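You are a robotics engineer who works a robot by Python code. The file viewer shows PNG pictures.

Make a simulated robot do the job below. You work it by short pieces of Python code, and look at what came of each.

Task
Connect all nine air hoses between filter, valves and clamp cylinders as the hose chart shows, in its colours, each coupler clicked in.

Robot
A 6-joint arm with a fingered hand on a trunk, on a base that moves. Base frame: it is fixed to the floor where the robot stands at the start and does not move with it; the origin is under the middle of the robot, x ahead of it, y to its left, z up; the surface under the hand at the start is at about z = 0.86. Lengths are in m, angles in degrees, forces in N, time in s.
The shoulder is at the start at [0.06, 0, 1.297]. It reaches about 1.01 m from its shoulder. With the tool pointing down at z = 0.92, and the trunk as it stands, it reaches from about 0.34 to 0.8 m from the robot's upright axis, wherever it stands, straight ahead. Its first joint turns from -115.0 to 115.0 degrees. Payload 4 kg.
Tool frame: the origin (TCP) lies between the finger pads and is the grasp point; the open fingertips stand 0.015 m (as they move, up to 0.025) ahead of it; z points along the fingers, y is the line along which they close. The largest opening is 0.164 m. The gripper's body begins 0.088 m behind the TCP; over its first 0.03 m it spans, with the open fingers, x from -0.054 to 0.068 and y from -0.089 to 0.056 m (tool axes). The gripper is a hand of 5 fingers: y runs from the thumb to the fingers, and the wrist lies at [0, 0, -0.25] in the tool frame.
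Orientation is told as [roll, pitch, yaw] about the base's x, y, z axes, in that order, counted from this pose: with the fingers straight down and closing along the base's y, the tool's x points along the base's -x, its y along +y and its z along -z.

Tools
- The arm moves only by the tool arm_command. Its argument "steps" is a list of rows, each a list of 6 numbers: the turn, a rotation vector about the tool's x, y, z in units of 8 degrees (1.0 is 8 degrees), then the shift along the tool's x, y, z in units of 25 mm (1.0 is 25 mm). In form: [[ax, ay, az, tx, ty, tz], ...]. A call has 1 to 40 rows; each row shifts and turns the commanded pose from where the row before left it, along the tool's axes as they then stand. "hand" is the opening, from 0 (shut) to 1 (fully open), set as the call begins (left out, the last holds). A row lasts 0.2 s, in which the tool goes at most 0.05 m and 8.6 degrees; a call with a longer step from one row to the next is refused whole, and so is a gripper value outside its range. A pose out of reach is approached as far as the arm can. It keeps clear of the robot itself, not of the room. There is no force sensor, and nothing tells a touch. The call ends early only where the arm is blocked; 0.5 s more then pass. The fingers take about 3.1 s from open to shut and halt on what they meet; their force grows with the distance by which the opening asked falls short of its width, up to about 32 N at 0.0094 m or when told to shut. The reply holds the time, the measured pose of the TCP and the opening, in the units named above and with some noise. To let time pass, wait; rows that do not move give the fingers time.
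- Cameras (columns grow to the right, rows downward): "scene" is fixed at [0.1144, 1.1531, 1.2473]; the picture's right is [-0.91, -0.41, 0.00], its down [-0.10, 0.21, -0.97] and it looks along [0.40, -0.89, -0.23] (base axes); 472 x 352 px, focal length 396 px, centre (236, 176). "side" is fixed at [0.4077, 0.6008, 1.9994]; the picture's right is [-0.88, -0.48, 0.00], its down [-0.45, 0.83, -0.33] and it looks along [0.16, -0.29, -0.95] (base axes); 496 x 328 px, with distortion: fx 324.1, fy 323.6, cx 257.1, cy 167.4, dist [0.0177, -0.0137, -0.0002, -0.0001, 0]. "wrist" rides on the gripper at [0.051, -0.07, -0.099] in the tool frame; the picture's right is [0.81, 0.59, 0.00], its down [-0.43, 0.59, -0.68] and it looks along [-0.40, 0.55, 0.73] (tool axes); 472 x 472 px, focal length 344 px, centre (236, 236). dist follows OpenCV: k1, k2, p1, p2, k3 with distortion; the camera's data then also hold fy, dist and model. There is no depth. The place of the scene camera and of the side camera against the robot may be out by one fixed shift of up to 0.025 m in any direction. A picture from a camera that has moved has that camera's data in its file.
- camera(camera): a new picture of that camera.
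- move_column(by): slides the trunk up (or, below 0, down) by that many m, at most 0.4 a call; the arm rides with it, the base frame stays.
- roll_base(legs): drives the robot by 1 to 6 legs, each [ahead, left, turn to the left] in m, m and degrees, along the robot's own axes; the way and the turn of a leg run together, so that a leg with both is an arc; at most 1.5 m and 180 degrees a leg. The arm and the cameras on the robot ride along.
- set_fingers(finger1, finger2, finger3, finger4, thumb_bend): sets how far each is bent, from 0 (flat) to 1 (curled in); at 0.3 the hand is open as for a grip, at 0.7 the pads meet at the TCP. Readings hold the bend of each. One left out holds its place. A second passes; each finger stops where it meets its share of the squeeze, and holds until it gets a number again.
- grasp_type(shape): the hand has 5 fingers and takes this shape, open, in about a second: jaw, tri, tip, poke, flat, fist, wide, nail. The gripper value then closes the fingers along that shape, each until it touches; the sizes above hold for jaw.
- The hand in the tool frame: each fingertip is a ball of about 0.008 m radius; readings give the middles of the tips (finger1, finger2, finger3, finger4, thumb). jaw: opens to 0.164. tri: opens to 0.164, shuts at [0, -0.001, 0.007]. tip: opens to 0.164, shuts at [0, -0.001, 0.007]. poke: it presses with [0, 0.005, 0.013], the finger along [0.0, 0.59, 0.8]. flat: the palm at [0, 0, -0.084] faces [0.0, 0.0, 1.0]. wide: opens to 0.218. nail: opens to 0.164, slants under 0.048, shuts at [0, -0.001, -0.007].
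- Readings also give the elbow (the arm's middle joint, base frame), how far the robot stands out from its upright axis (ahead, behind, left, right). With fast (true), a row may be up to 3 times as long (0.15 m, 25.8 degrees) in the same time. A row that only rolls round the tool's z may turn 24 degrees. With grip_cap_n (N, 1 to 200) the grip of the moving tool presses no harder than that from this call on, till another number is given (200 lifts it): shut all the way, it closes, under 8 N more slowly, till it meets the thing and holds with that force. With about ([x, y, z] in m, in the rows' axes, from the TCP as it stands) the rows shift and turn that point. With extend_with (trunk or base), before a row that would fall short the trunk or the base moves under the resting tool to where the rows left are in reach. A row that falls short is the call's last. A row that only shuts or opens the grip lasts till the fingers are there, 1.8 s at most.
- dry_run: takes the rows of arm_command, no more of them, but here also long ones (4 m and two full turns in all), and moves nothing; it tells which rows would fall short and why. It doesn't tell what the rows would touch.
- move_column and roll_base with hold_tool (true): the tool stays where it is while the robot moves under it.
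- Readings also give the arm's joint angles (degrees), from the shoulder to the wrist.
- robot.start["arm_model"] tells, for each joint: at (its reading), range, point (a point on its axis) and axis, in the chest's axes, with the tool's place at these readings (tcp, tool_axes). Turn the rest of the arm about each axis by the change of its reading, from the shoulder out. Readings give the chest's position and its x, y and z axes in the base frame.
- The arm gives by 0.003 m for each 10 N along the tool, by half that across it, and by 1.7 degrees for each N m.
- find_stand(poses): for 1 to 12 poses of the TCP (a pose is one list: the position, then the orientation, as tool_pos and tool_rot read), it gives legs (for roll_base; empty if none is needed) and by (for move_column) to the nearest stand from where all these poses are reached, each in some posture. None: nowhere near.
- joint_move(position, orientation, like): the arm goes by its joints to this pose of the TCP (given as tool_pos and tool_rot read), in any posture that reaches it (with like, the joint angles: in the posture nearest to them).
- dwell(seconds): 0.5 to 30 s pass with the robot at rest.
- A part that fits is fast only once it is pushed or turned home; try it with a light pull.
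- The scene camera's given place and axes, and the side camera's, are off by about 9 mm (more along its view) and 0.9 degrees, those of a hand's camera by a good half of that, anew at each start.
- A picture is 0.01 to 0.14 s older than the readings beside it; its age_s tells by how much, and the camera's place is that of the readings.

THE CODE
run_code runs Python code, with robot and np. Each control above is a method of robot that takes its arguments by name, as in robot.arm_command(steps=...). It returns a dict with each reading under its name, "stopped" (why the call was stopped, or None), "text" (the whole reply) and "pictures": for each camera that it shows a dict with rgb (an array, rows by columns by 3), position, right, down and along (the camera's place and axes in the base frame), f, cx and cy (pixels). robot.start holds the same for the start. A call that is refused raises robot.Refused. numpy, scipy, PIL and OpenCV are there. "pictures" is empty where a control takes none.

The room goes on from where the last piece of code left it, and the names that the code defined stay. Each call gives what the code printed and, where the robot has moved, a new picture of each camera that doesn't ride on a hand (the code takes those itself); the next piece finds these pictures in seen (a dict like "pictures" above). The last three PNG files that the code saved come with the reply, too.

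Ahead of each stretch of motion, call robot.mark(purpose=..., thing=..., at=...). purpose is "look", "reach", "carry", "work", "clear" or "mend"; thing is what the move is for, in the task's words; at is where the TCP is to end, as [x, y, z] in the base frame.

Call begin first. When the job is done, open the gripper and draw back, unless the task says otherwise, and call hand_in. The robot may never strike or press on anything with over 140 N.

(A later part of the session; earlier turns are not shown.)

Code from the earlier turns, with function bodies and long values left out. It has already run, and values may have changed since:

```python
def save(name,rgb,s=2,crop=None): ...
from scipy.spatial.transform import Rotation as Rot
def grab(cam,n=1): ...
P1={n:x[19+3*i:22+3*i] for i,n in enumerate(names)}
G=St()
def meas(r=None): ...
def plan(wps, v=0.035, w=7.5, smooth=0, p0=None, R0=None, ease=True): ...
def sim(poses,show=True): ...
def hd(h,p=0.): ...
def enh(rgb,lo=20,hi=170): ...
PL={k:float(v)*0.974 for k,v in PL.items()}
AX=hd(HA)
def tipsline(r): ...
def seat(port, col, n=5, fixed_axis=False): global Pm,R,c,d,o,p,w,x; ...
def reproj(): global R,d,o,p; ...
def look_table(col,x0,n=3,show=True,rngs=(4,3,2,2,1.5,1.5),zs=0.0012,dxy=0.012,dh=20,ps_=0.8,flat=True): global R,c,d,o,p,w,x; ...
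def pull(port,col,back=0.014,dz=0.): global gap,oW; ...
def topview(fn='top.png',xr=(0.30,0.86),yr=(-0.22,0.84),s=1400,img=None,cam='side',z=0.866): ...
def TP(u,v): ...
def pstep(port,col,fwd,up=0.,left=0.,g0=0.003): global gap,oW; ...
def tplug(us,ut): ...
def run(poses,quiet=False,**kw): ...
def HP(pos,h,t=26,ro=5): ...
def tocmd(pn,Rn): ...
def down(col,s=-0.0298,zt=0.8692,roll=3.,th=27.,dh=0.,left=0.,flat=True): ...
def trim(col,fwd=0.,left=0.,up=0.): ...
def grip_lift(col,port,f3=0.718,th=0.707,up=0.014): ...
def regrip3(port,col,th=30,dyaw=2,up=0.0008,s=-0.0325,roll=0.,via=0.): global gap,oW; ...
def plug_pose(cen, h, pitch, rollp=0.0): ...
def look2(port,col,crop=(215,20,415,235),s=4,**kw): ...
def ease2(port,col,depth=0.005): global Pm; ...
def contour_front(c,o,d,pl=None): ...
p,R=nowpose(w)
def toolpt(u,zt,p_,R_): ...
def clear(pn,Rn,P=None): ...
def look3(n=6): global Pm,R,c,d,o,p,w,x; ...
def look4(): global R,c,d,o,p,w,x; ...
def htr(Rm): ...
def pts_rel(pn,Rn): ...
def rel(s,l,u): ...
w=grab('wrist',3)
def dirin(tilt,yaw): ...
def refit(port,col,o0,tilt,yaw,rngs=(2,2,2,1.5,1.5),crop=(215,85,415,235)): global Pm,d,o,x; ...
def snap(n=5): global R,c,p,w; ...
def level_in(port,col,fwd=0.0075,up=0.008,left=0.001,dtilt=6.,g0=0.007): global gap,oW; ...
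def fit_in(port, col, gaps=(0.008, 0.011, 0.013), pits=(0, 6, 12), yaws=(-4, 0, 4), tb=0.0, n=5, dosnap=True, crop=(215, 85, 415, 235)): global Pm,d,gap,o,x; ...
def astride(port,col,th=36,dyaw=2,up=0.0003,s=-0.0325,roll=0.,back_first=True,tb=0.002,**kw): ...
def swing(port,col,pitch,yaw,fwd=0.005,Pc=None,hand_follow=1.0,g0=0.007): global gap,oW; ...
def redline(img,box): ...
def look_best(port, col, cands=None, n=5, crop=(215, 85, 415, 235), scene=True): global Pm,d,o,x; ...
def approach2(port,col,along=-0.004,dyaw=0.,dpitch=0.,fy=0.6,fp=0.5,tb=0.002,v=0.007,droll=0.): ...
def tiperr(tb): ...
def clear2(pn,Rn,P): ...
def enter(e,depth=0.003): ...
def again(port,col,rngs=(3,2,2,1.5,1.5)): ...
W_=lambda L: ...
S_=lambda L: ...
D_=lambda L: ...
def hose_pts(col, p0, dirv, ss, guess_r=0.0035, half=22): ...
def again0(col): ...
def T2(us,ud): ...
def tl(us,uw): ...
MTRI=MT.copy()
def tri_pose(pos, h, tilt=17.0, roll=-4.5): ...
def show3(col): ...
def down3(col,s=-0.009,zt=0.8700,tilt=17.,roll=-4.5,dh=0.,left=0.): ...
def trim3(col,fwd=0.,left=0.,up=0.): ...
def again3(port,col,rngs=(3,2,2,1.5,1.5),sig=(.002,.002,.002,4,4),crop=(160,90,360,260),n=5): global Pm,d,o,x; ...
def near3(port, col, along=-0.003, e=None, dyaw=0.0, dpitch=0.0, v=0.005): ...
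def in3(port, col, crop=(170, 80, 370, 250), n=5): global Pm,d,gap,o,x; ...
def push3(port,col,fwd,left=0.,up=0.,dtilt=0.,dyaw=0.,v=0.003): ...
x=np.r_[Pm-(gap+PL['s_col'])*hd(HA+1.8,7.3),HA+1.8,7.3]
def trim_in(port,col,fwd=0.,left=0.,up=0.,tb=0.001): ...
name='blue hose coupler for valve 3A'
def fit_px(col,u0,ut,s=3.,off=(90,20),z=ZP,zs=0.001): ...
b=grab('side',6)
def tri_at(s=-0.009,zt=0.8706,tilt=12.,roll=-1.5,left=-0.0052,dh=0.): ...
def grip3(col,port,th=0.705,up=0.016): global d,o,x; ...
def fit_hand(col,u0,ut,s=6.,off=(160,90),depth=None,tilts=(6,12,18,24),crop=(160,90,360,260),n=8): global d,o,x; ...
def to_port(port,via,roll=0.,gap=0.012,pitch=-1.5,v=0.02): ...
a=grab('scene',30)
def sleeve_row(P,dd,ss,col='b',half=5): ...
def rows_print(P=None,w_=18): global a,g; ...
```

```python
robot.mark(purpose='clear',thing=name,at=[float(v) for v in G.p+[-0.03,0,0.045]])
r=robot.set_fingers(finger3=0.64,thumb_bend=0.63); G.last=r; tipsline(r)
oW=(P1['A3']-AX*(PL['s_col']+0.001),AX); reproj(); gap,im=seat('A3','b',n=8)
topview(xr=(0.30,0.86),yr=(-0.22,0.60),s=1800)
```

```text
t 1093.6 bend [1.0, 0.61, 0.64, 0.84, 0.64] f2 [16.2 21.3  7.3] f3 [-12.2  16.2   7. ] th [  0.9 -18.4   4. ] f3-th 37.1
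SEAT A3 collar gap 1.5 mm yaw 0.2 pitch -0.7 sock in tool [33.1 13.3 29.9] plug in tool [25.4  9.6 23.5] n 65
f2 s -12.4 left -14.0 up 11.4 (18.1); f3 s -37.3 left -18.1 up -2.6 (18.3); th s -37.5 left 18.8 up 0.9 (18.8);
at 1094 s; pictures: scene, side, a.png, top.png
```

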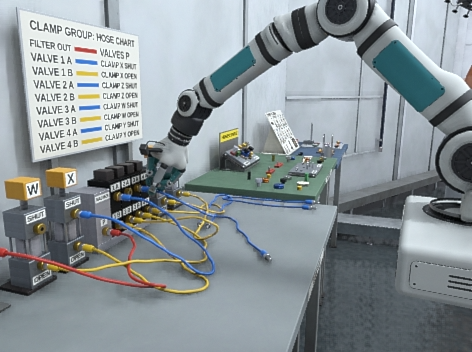

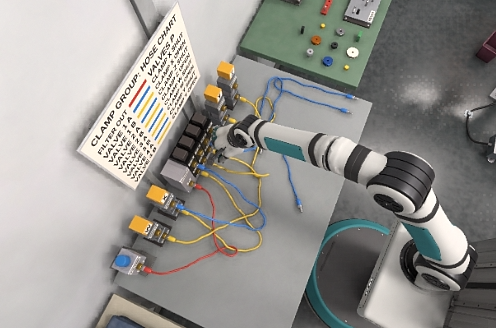

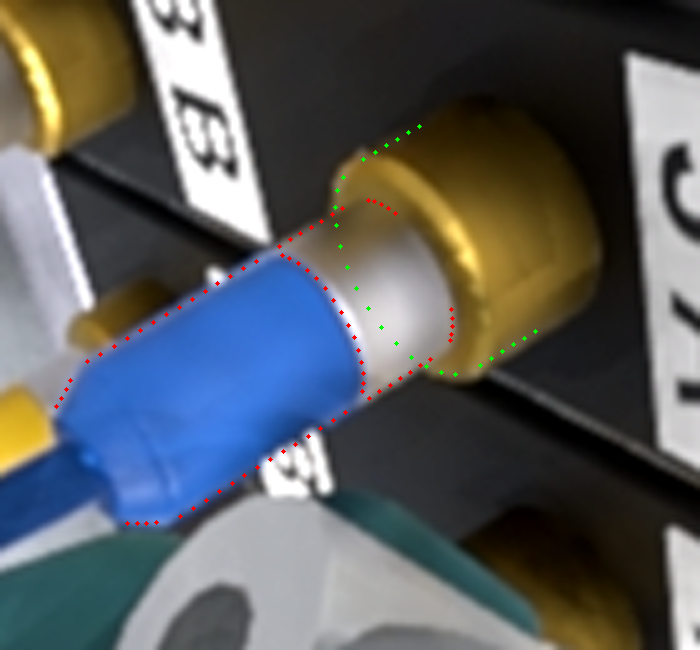

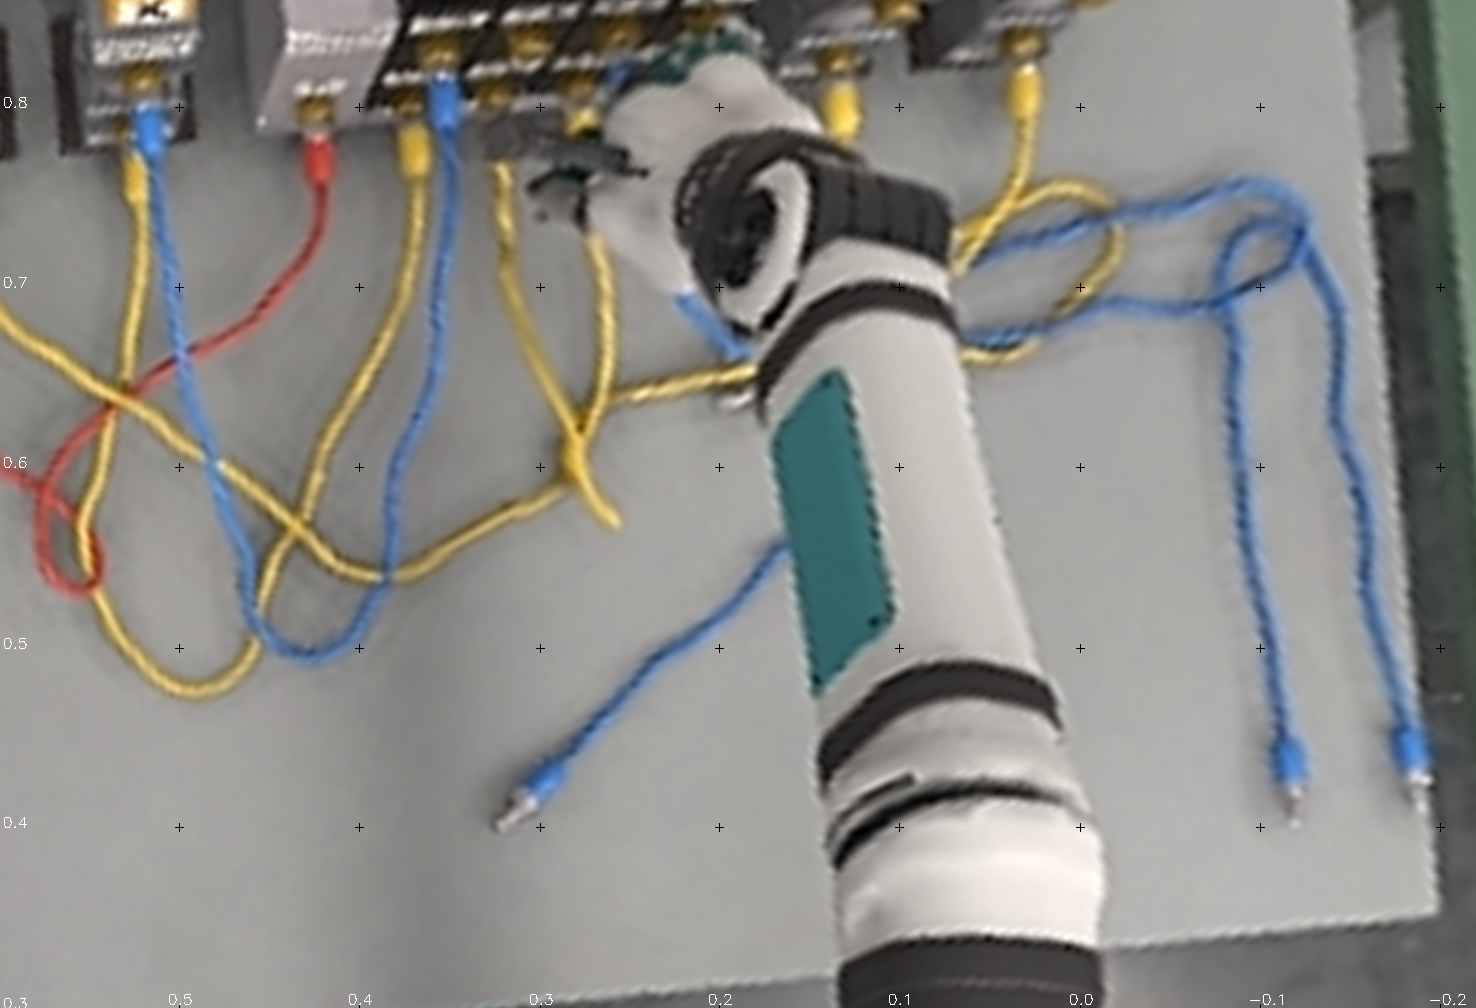

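```python
xx=tplug((548,778),(498,830)); print(xx)
name='blue hose coupler for clamp W SHUT'
h=xx[3]; hv=tri_pose(xx[:3]-0.028*hd(h)-0.004*np.cross([0,0,1.],hd(h))+[0,0,0.024],h,12,-1.5)
robot.mark(purpose='reach',thing=name,at=[float(v) for v in xx[:3]-0.009*hd(h)])
ps=plan([(G.p+[-0.008,0,0.03],G.R,0.012),(G.p+[-0.04,0,0.055],G.R),tri_pose([0.57,0.28,1.03],65,18,0),tri_pose([0.46,0.283,0.96],125,12,-1.5),hv+(0.02,)],v=0.032,w=8,smooth=1.5)
sim(ps); r=run(ps); tipsline(r)
r=robot.set_fingers(finger2=0.672,finger3=0.672,thumb_bend=0.615); G.last=r; tipsline(r)
look_table('b',xx,dxy=0.010,dh=16,zs=0.002,ps_=3); topview(xr=(0.30,0.86),yr=(-0.22,0.60),s=1500)
```

```text
[  0.4194882    0.30352631   0.8685479  136.12330271   0.        ]
rows 23 min [  5.  19.   0.  87.  10.  29. -64.] max [ 13.  36.   0. 118.  22.  58.  54.] end [ 10.  25.   0. 118.  11.  47. -64.] err 0.0 maxstep 10.6
t 1098.9 stopped None pos [0.4465, 0.2865, 0.8983] err mm [ 1.9 -0.7 -1.1] deg [0.  0.1 0.2] q [10.1, 25.2, 0.0, 117.4, 10.9, 47.2, -64.5]
t 1098.9 bend [1.0, 0.61, 0.64, 0.84, 0.63] f2 [16.2 21.3  7.3] f3 [-12.2  16.2   7. ] th [ -0.5 -22.2   5.6] f3-th 40.2
t 1099.7 bend [1.0, 0.67, 0.67, 0.84, 0.61] f2 [ 8.4 12.   7.2] f3 [-7.8 10.4  6.3] th [ -0.2 -26.5   6.7] f3-th 37.7
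off [ 2.   0.  -1.7] fit [0.4178 0.3086 0.8684] [134.9   0. ] {'s': (28, -0.04), 'f': (15, -0.01), 'h': (8, 0.04), 'c': (10, -0.05), 'n': (20, 0.31), 'e': (10, 0.07), 't': (7, -0.09)} sd [0.07 0.11 0.26 0.21 0.43]
a.png crop (90, 20, 400, 300) s 3
at 1100 s; pictures: scene, side, a.png, top.png
```

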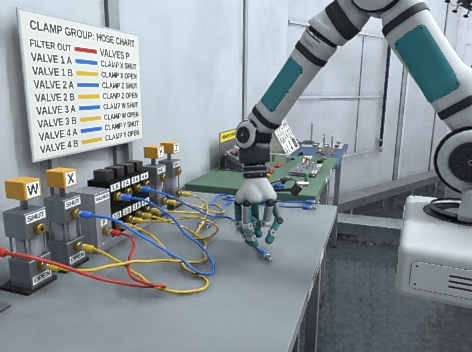

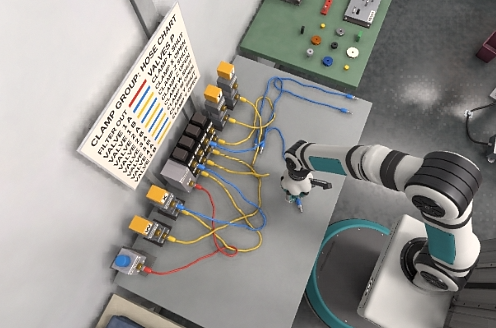

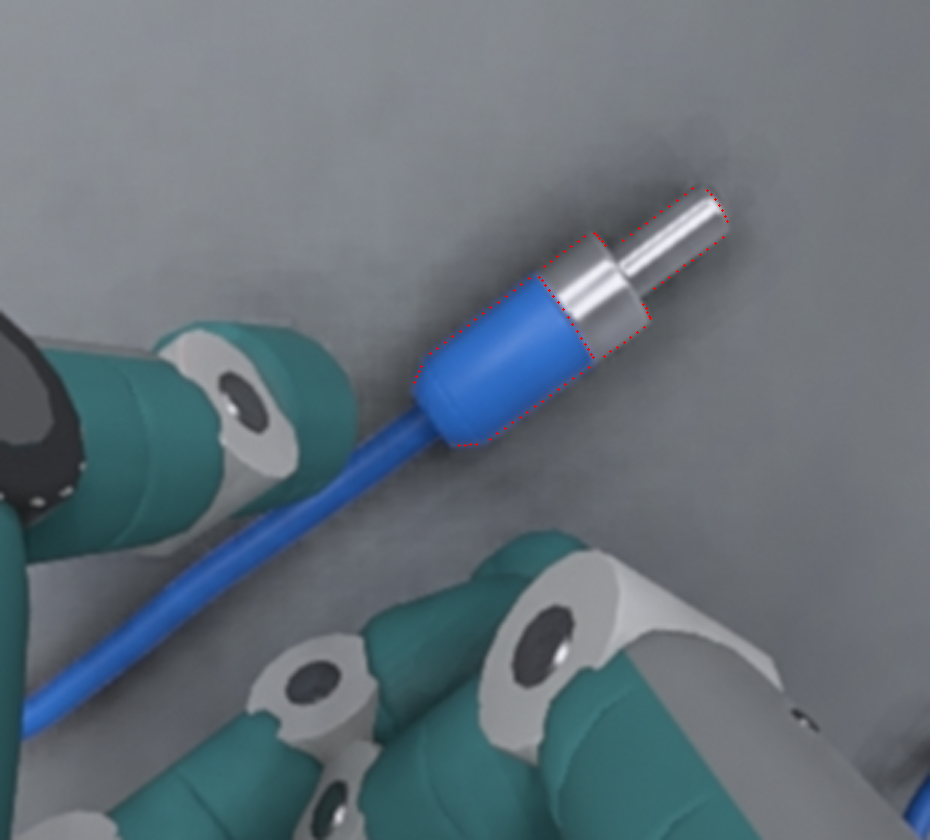

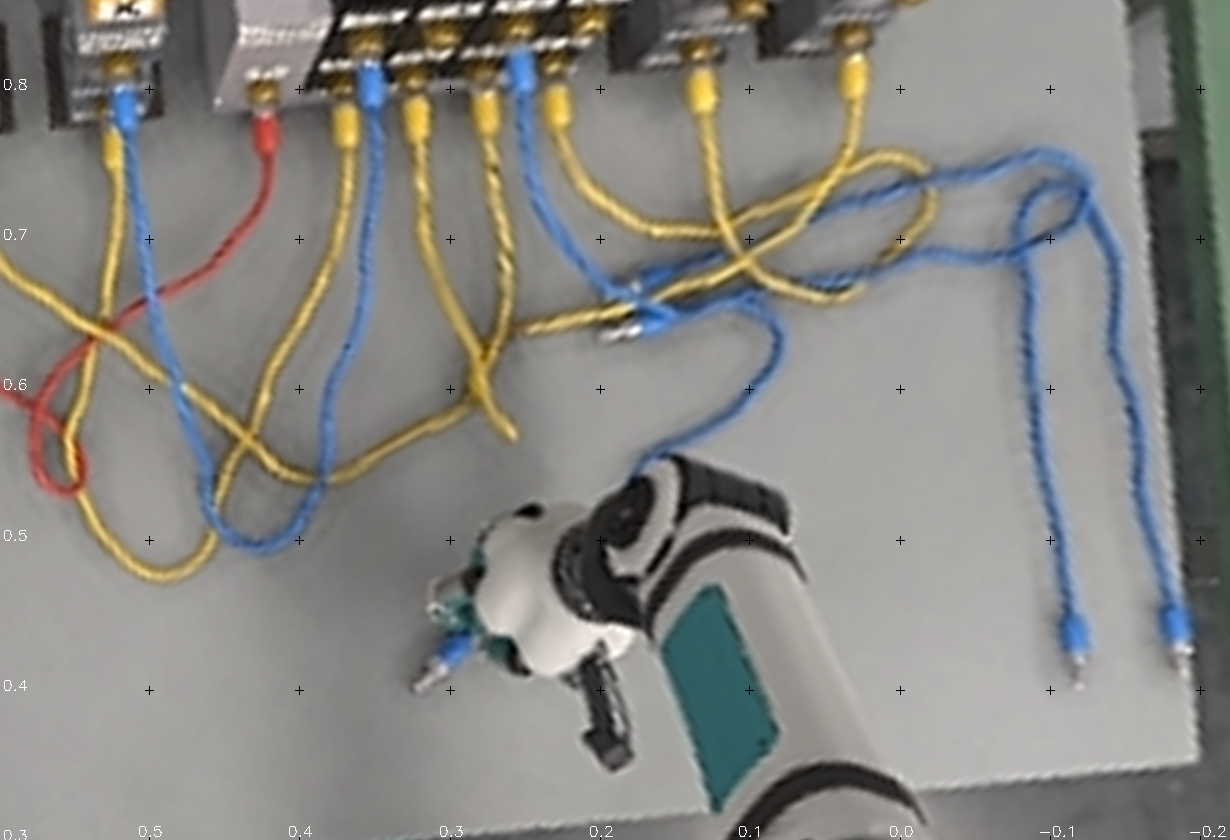

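```python
def tri_down(col,**kw):
    pg,Rg=tri_at(**kw); r=run(plan([(pg+[0,0,0.014],Rg,0.009),(pg,Rg,0.004)],smooth=1)); tipsline(r); show3(col)
tri_down('b',s=-0.0095,left=-0.0045,zt=0.8706)
```

```text
t 1101.9 stopped None pos [0.4302, 0.3049, 0.878] err mm [ 2.4 -0.2 -1.2] deg [ 0.3 -0.   0.1] q [8.4, 25.4, 0.0, 121.4, 12.8, 42.5, -63.5]
t 1101.9 bend [1.0, 0.67, 0.67, 0.84, 0.61] f2 [ 8.4 12.   7.2] f3 [-8.1 11.2  5.8] th [ -0.6 -24.9   4.8] f3-th 36.9
off [ 1.9  0.3 -1.3] fit [0.4179 0.3089 0.8698] [134.2  -2.2] {'s': (20, 0.08), 'f': (11, 0.05), 'h': (8, 0.54), 'c': (14, -0.05), 'n': (20, 0.08), 'e': (10, 0.72), 't': (7, -0.23)} sd [0.11 0.08 0.24 0.22 0.42]
a.png crop (90, 20, 400, 300) s 3
f2,f3,th (s,left,up) [[-0.9, -18.1, 3.1], [-17.3, -17.6, 0.4], [-10.7, 18.6, 2.1]] z 0.871 tips z [0.8729 0.8708 0.8723]
at 1102 s; pictures: scene, side, a.png
```

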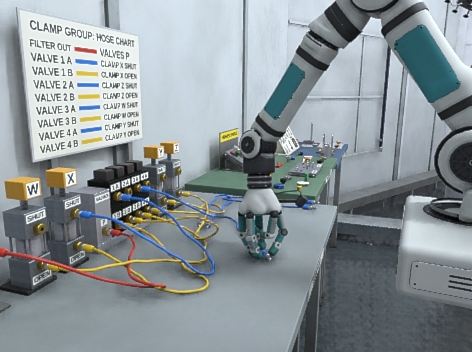

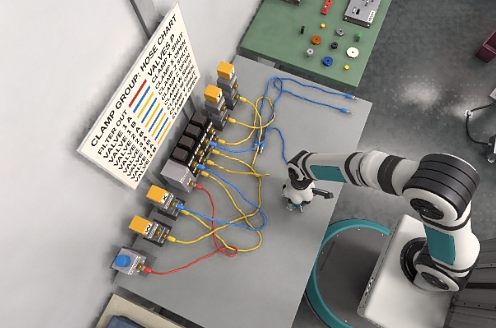

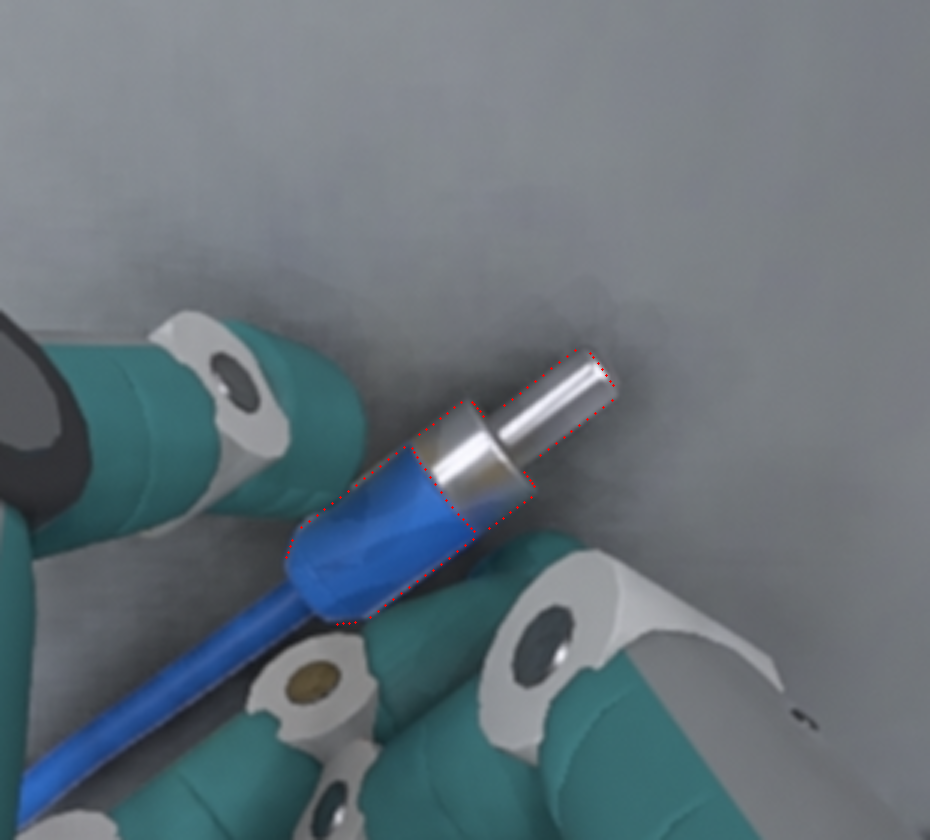

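```python
dR=Rot.from_rotvec(hd(x[3])*np.radians(2.0)).as_matrix(); q=G.p+G.R@MTRI
r=run(plan([(q+dR@(G.p-q)+[0,0,0.0009],dR@G.R,0.003)])); tipsline(r); show3('b')
```

```text
t 1102.6 stopped None pos [0.4305, 0.3053, 0.8796] err mm [ 2.5  0.  -0.4] deg [-0.1  0.   0. ] q [7.3, 25.8, 0.0, 120.3, 10.2, 43.8, -60.0]
t 1102.6 bend [1.0, 0.67, 0.67, 0.84, 0.61] f2 [ 8.4 12.   7.2] f3 [-9.  11.7  7.8] th [ -0.6 -24.9   4.8] f3-th 37.7
off [ 2.9  0.3 -1. ] fit [0.4182 0.3086 0.8698] [133.7  -2.8] {'s': (19, 0.0), 'f': (11, 0.07), 'h': (8, 0.63), 'c': (14, -0.1), 'n': (20, 0.14), 'e': (10, 0.51), 't': (7, -0.46)} sd [0.12 0.08 0.27 0.2  0.39]
a.png crop (90, 20, 400, 300) s 3
f2,f3,th (s,left,up) [[-1.2, -18.8, 3.7], [-17.9, -18.8, -1.3], [-11.2, 17.9, 4.0]] z 0.8722 tips z [0.8736 0.8694 0.8744]
at 1103 s; pictures: scene, side, a.png
```

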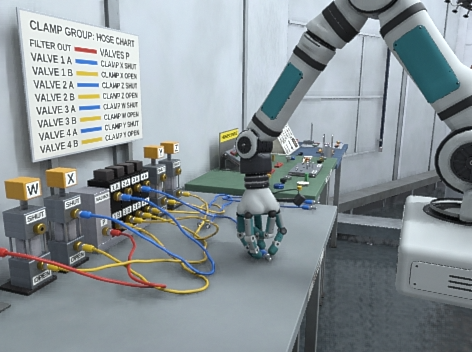

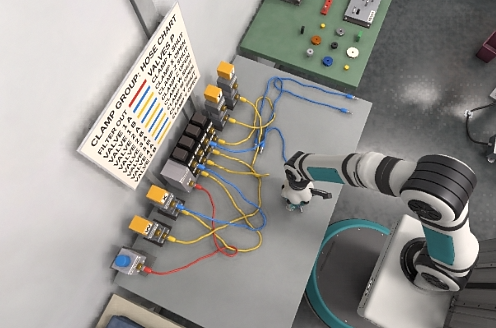

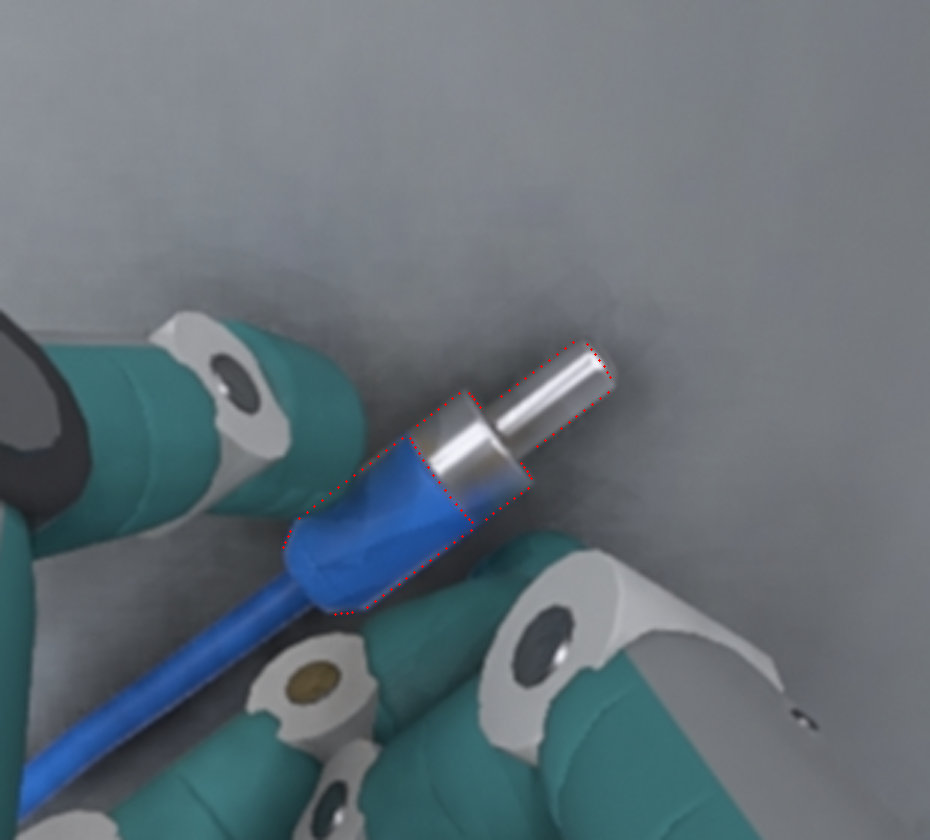

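```python
r=robot.set_fingers(finger2=0.686,finger3=0.686,thumb_bend=0.695); G.last=r; tipsline(r)
robot.mark(purpose='carry',thing=name,at=[float(v) for v in P1['WS']-AX*0.03])
r=run(plan([(G.p+[0,0,0.002],G.R,0.001),(G.p+[0,0,0.016],G.R,0.006)],smooth=0.5)); tipsline(r)
o=np.array([0.0095,-0.002,0.0125]); d=np.array([np.cos(0.22),0,np.sin(0.22)]); again3(None,'b',rngs=(6,4,3,2,1.5,1.5),sig=(.004,.004,.003,8,6))
```

```text
t 1103.9 bend [1.0, 0.65, 0.65, 0.84, 0.71] f2 [ 7.2 15.2  7.6] f3 [-7.6 15.2  7.6] th [ 0.6 -8.5  6.5] f3-th 25.1
t 1105.3 stopped None pos [0.4323, 0.304, 0.8941] err mm [ 4.3 -1.3 -1.9] deg [0.  0.1 0.1] q [7.3, 23.9, 0.0, 120.3, 9.8, 45.8, -59.5]
t 1105.3 bend [1.0, 0.68, 0.68, 0.84, 0.7] f2 [6.1 9.1 7.1] f3 [-10.5   7.6   6.8] th [ -0.5 -13.6   8. ] f3-th 23.5
fit [0.4227 0.3116 0.8828] [126.3  -0.1] {'s': (8, -0.29), 'f': (14, -0.04), 'h': (1, 0.7), 'c': (10, -0.18), 'n': (19, -0.04), 'e': (8, 0.08), 't': (7, -0.06)} sd [0.06 0.   0.13 0.23 0.34]
inhand [ 7.9 -1.9 12.7] tilt 11.9 yaw -8.7 cost 68.6 tips [[-1.3, -11.3, 5.0], [-17.6, -12.2, 1.9], [-10.8, 10.2, 3.0]]
a.png crop (160, 90, 360, 260) s 6
at 1105 s; pictures: scene, side, a.png
```

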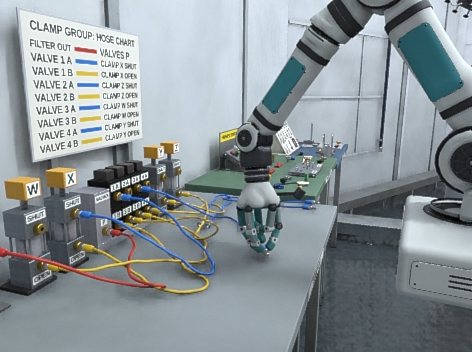

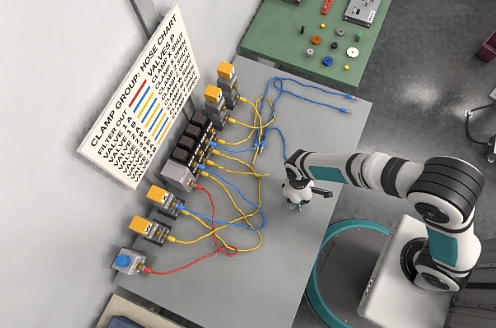

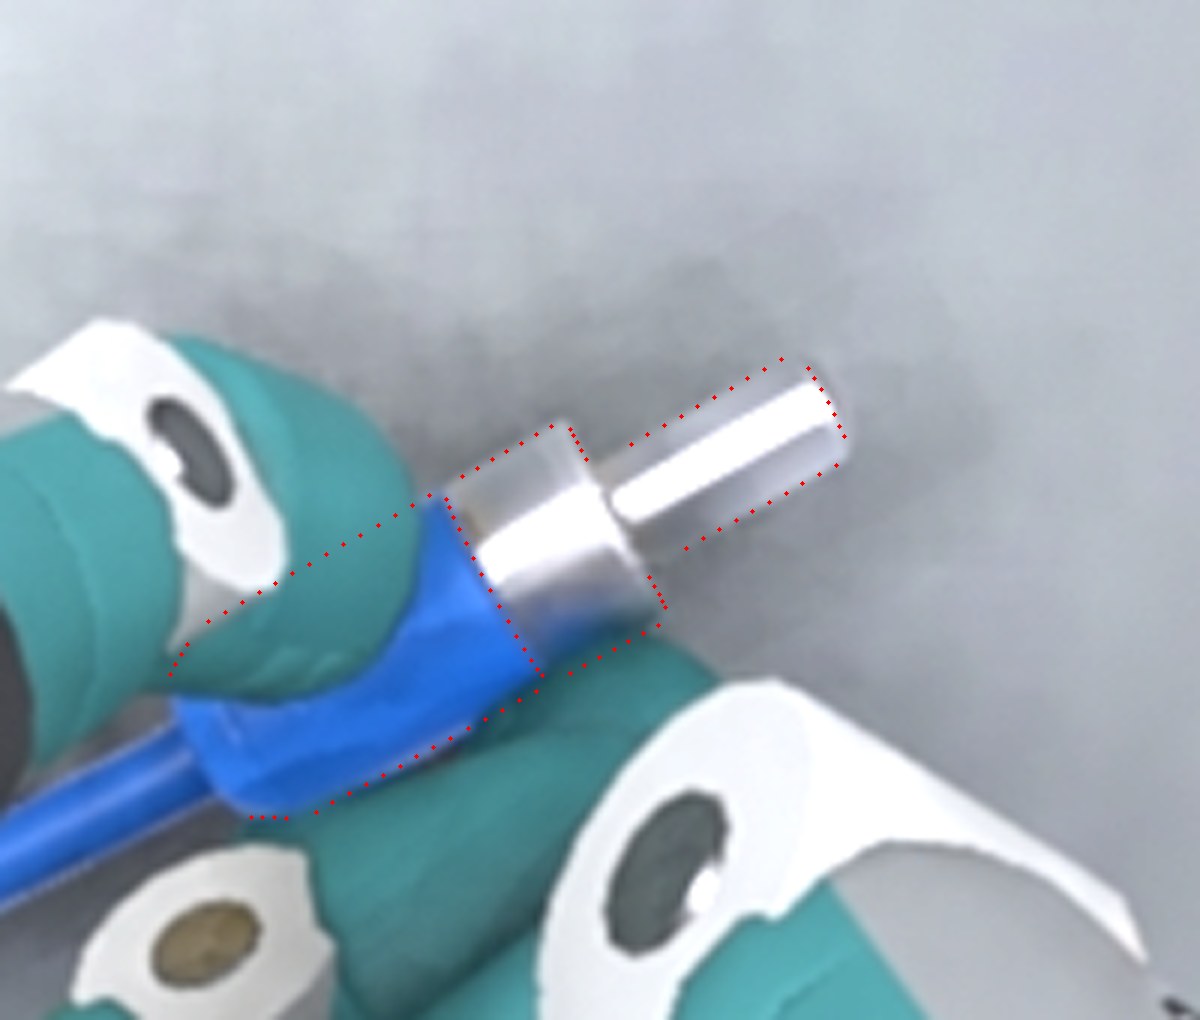

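```python
wps=[plug_pose([0.424,0.315,0.93],126,5),plug_pose([0.425,0.345,1.03],126,18),plug_pose([0.425,0.42,1.12],122,25)]
ps=plan(wps,v=0.022,w=4.5,smooth=1.5); sim(ps); r=run(ps); tipsline(r); again3(None,'b'); a=grab('scene',4); save('b.png',a['rgb'],5,(60,130,300,300)); b=grab('side',4); save('c.png',b['rgb'],5,(150,90,350,280))
```

```text
rows 14 min [  4.  13.   0. 103.  10.  48. -62.] max [  9.  23.   0. 120.  27.  89. -52.] end [  4.  13.   0. 103.  27.  89. -52.] err 0.0 maxstep 4.9
Traceback (most recent call last):
  File "code567", line 2, in <module>
    ps=plan(wps,v=0.022,w=4.5,smooth=1.5); sim(ps); r=run(ps); tipsline(r); again3(None,'b'); a=grab('scene',4); save('b.png',a['rgb'],5,(60,130,300,300)); b=grab('side',4); save('c.png',b['rgb'],5,(150,90,350,280))
                                                      ~~~^^^^
  File "code329", line 4, in run
    if np.abs(Q_[:,4]).max()>163 or np.abs(Q_[:,5]).max()>80.5 or np.abs(Q_[:,6]).max()>172 or e_>0.1: raise RuntimeError('path leaves the joint ranges: %s'%np.abs(Q_).max(0).round(0))
                                                                                                       ^^^^^^^^^^^^^^^^^^^^^^^^^^^^^^^^^^^^^^^^^^^^^^^^^^^^^^^^^^^^^^^^^^^^^^^^^^^^^^^^^
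RuntimeError: path leaves the joint ranges: [  9.  23.   0. 120.  27.  89.  62.]
at 1105 s; pictures: none, as the robot has not moved
```

```python
wps=[plug_pose([0.424,0.315,0.93],125,3),plug_pose([0.425,0.35,1.02],118,10),plug_pose([0.43,0.43,1.10],106,14)]
ps=plan(wps,v=0.022,w=4.5,smooth=1.5); sim(ps); r=run(ps); tipsline(r); again3(None,'b'); a=grab('scene',4); save('b.png',a['rgb'],5,(60,130,300,300)); b=grab('side',4); save('c.png',b['rgb'],5,(150,90,350,280))
```

```text
rows 13 min [  1.   6.   0. 112.  10.  47. -59.] max [  8.  23.   0. 120.  25.  75. -35.] end [  1.   6.   0. 112.  25.  75. -35.] err 0.0 maxstep 4.0
t 1108.3 stopped None pos [0.4389, 0.4195, 1.1064] err mm [ 2.2  0.3 -1.7] deg [-0.1 -0.1  0.1] q [1.2, 6.2, 0.0, 111.2, 24.8, 74.6, -35.4]
t 1108.3 bend [1.0, 0.71, 0.74, 0.84, 0.7] f2 [6.2 3.7 5.3] f3 [-12.6  -7.4   0.2] th [ 0.4 -8.5  5.4] f3-th 14.0
fit [0.4324 0.4311 1.0973] [106.7  11.6] {'s': (0, None), 'f': (0, None), 'h': (0, None), 'c': (1, 0.38), 'n': (12, 0.15), 'e': (2, -0.03), 't': (2, 0.05)} sd [0.82 0.76 1.4  1.62 2.8 ]
inhand [ 7.5 -1.5 13.5] tilt 14.2 yaw -8.3 cost 128.2 tips [[-2.5, -5.6, 7.6], [-23.4, 2.7, 7.9], [-9.8, 5.7, 6.1]]
a.png crop (160, 90, 360, 260) s 6
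at 1108 s; pictures: scene, side, a.png, b.png, c.png
```

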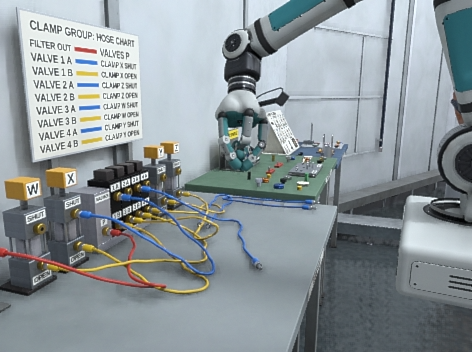

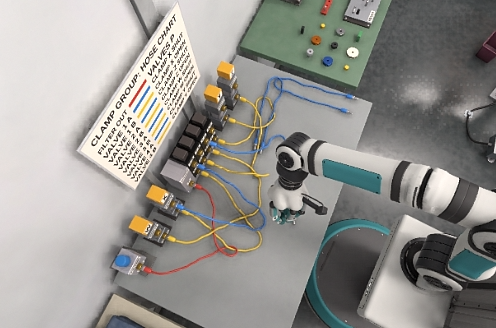

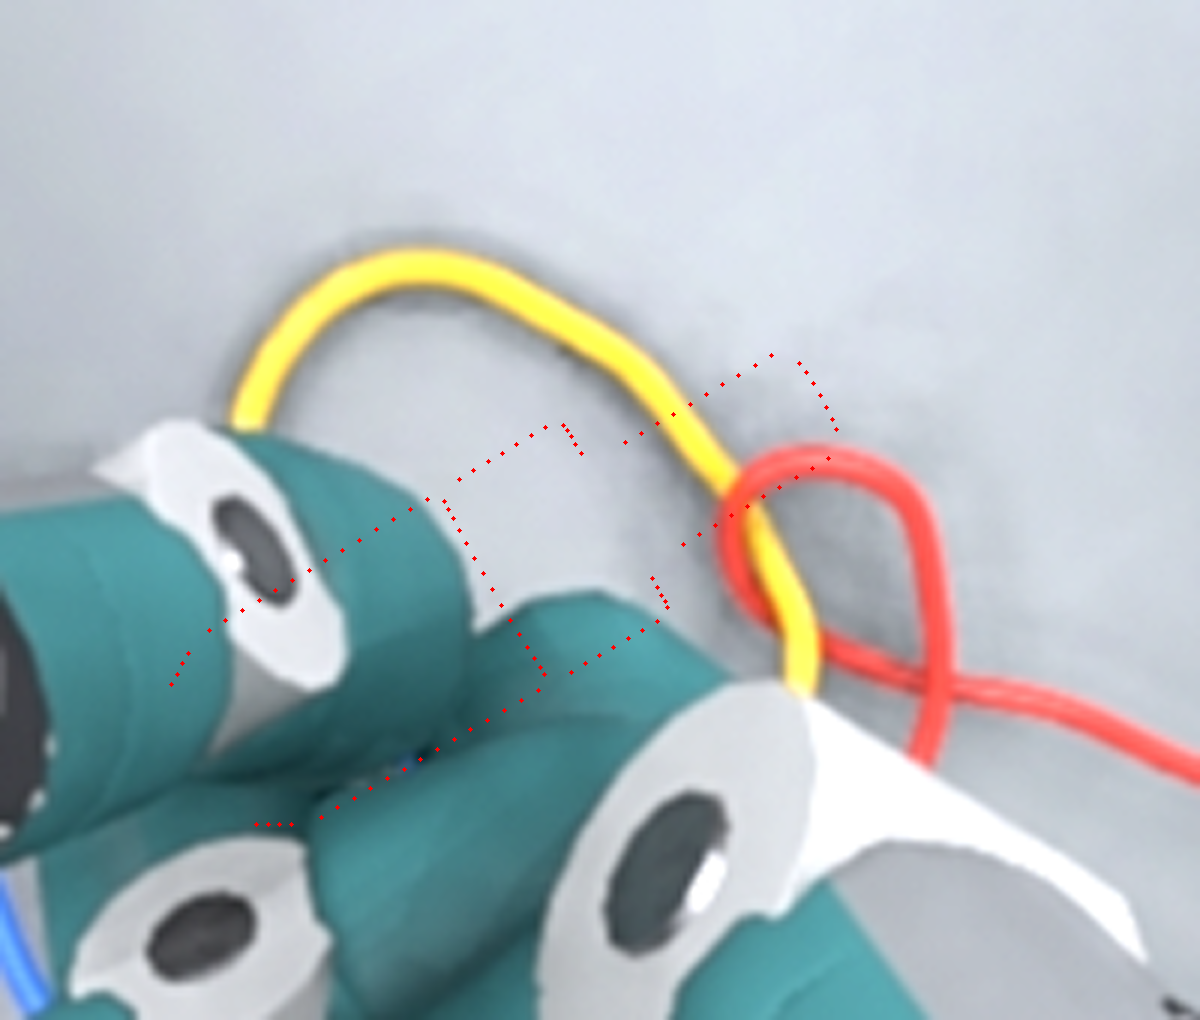

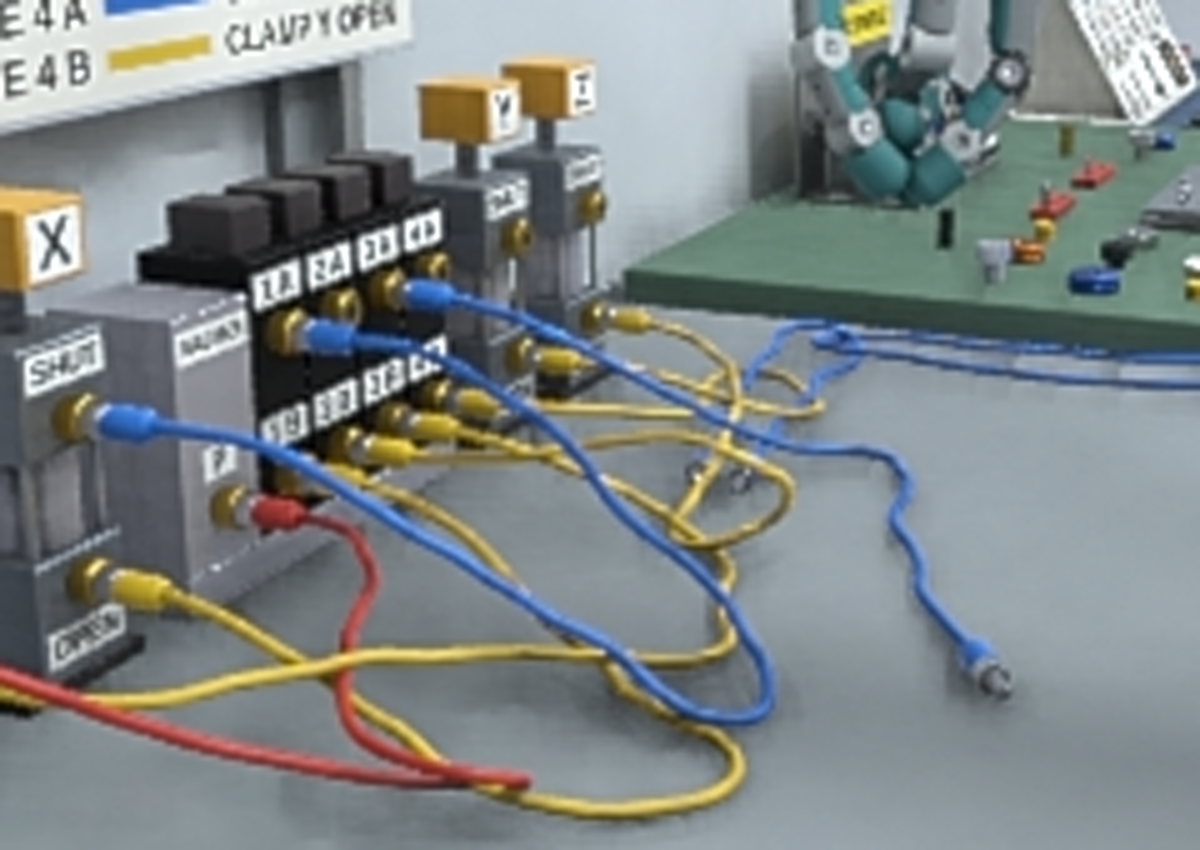

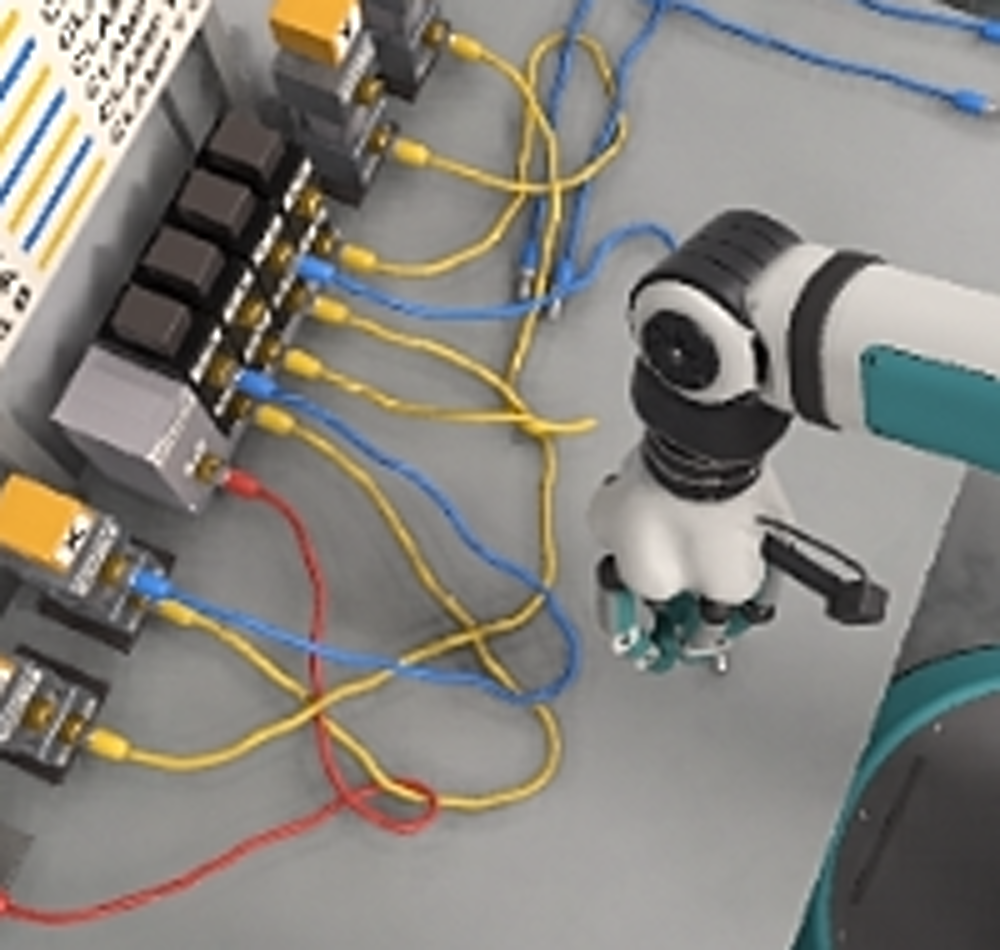

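```python
robot.mark(purpose='mend',thing=name,at=[0.43,0.35,0.878])
r=robot.set_fingers(finger2=0.635,finger3=0.635,thumb_bend=0.635); G.last=r; tipsline(r)
snap(); save('a.png',w['rgb'],2); a=grab('scene',8); save('b.png',a['rgb'],14,(220,225,285,280))
```

```text
t 1109.6 bend [1.0, 0.63, 0.63, 0.84, 0.63] f2 [12.8 18.   7.2] f3 [-13.5  18.3   6.8] th [  0.5 -19.7   5.4] f3-th 40.5
at 1110 s; pictures: scene, side, a.png, b.png
```

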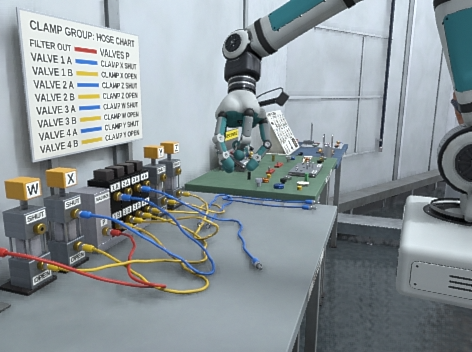

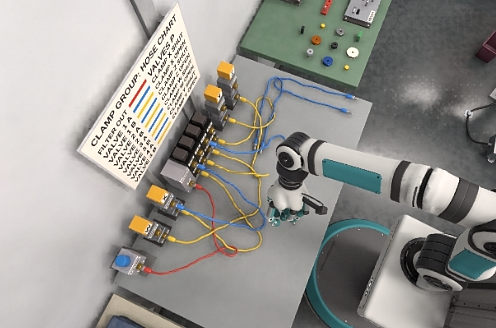

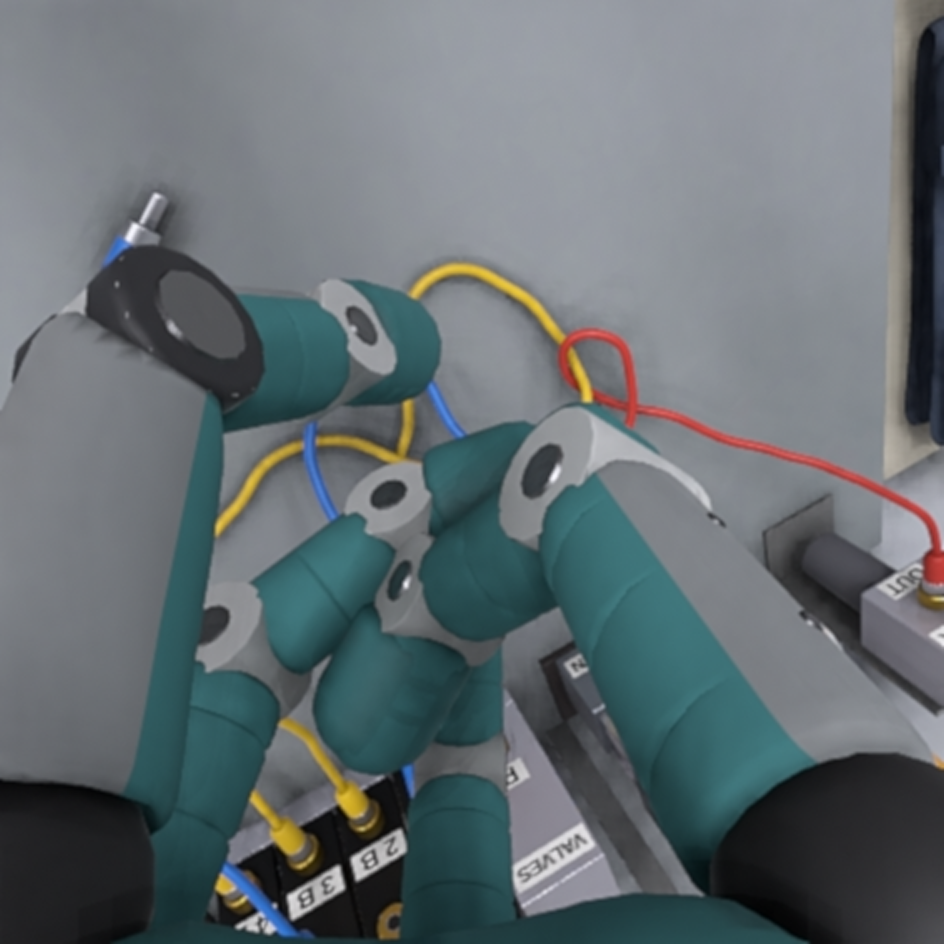

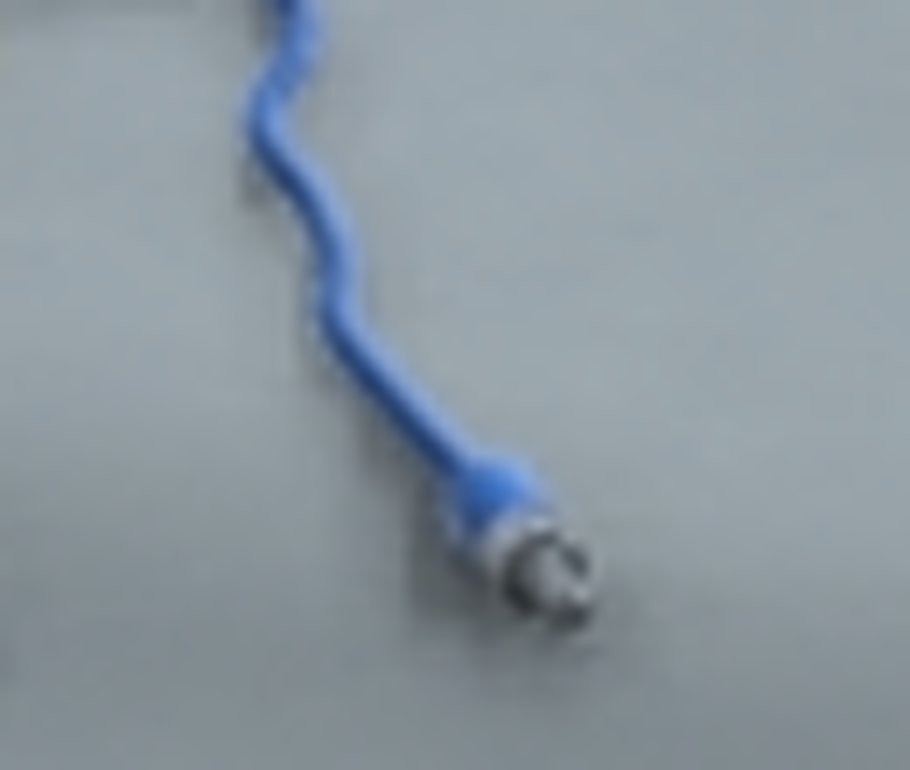

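```python
xx=fit_px('b',(128,245),(162,196),s=2.,off=(0,0))
h=xx[3]; hv=tri_pose(xx[:3]-0.026*hd(h)+[0,0,0.024],h,12,-2.5)
ps=plan([(hv[0]+[0,0.01,0.07],hv[1]),hv+(0.018,)],v=0.032,w=7,smooth=1.2)
sim(ps); r=run(ps); tipsline(r); look_table('b',xx,dxy=0.010,dh=16,zs=0.002,ps_=3)
```

```text
fit [0.4183 0.358  0.8688] [123.1   0.1] {'s': (0, None), 'f': (7, 0.12), 'h': (0, None), 'c': (7, -0.17), 'n': (17, 0.02), 'e': (7, 0.43), 't': (7, -0.27)} sd [0.23 0.17 0.96 0.8  1.04]
rows 11 min [  1.   6.   0. 112.  15.  42. -51.] max [  5.  21.   0. 123.  24.  73. -36.] end [  5.  21.   0. 123.  16.  42. -51.] err 0.0 maxstep 4.7
t 1112.2 stopped None pos [0.4375, 0.3367, 0.8964] err mm [ 3.   0.9 -3.3] deg [0.2 0.1 0.1] q [5.3, 21.9, 0.0, 122.9, 16.6, 42.0, -51.8]
t 1112.2 bend [1.0, 0.63, 0.63, 0.84, 0.63] f2 [12.8 18.   7.2] f3 [-13.5  18.3   6.8] th [ -0.2 -22.8   6. ] f3-th 43.2
off [ 1.8  1.3 -3.7] fit [0.4198 0.3594 0.8683] [130.8   0.3] {'s': (28, -0.04), 'f': (15, -0.02), 'h': (8, -0.11), 'c': (14, -0.06), 'n': (19, 0.15), 'e': (10, -0.14), 't': (7, 0.15)} sd [0.1  0.08 0.25 0.18 0.31]
a.png crop (90, 20, 400, 300) s 3
at 1112 s; pictures: scene, side, a.png
```

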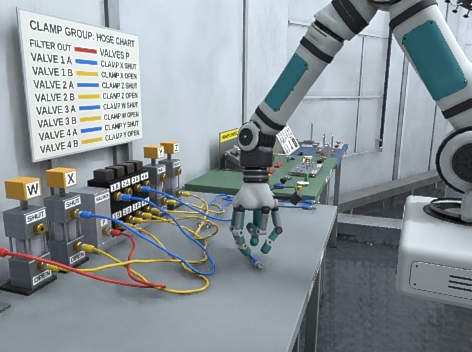

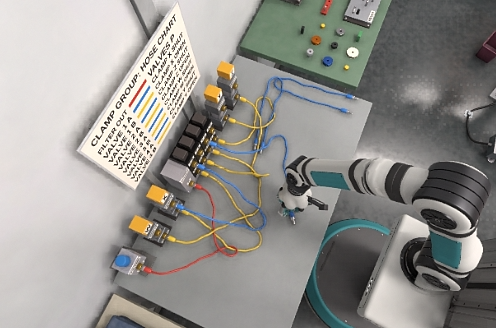

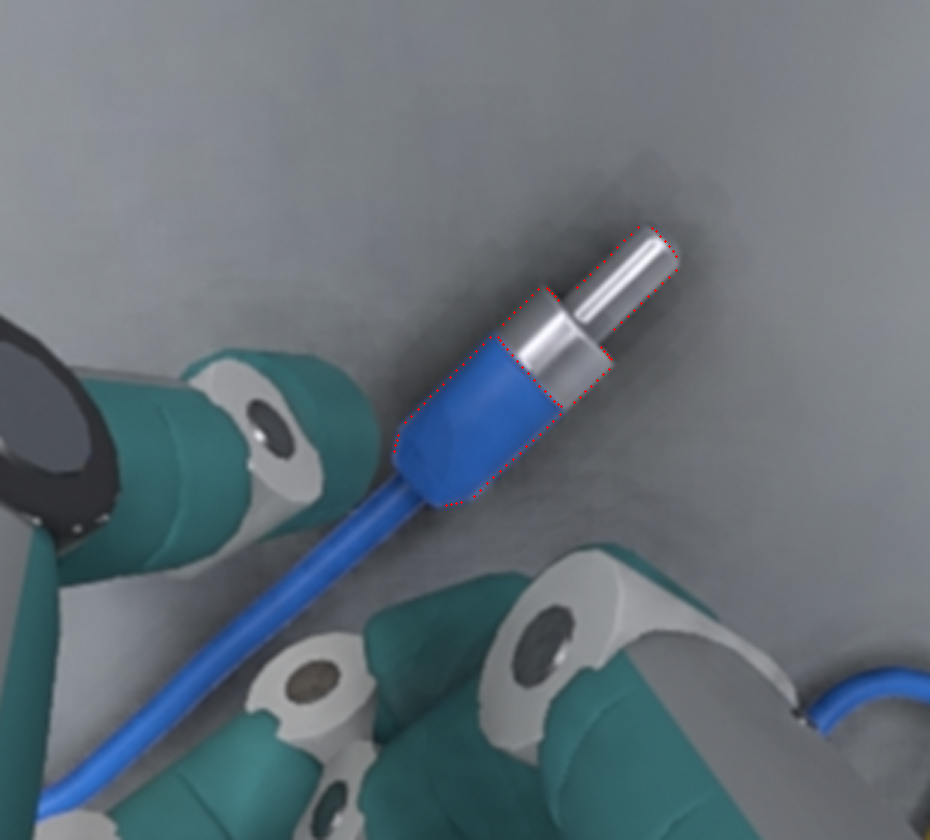

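```python
OFFM=np.array([0.003,-0.0003,-0.0015])
def tri_at(s=-0.0058,zt=0.8711,tilt=12.,roll=-3.5,left=0.,dh=0.):
    M=x[:3]+s*hd(x[3])+left*np.cross([0,0,1.],hd(x[3])); M[2]=zt
    pn,Rn=tri_pose(M,x[3]+dh,tilt,roll); return pn-(0.3*(p-G.p)+0.7*OFFM),Rn
tri_down('b')
```

```text
t 1114.3 stopped None pos [0.426, 0.354, 0.8789] err mm [ 3.1 -0.6 -1.3] deg [ 0.2  0.1 -0.2] q [3.0, 23.6, 0.0, 124.4, 17.9, 39.3, -58.5]
t 1114.3 bend [1.0, 0.63, 0.63, 0.84, 0.63] f2 [12.8 18.   7.2] f3 [-13.5  18.3   6.8] th [ -0.2 -22.8   6. ] f3-th 43.2
off [ 3.1  0.1 -2.4] fit [0.4198 0.3586 0.8691] [130.7   0.2] {'s': (15, -0.05), 'f': (15, 0.01), 'h': (4, 0.17), 'c': (14, -0.34), 'n': (20, 0.05), 'e': (8, -0.02), 't': (5, 0.15)} sd [0.15 0.08 0.29 0.21 0.37]
a.png crop (90, 20, 400, 300) s 3
f2,f3,th (s,left,up) [[7.1, -20.4, 5.5], [-18.7, -21.0, 0.4], [-5.9, 20.2, 1.5]] z 0.8709 tips z [0.8745 0.8694 0.8705]
at 1114 s; pictures: scene, side, a.png
```

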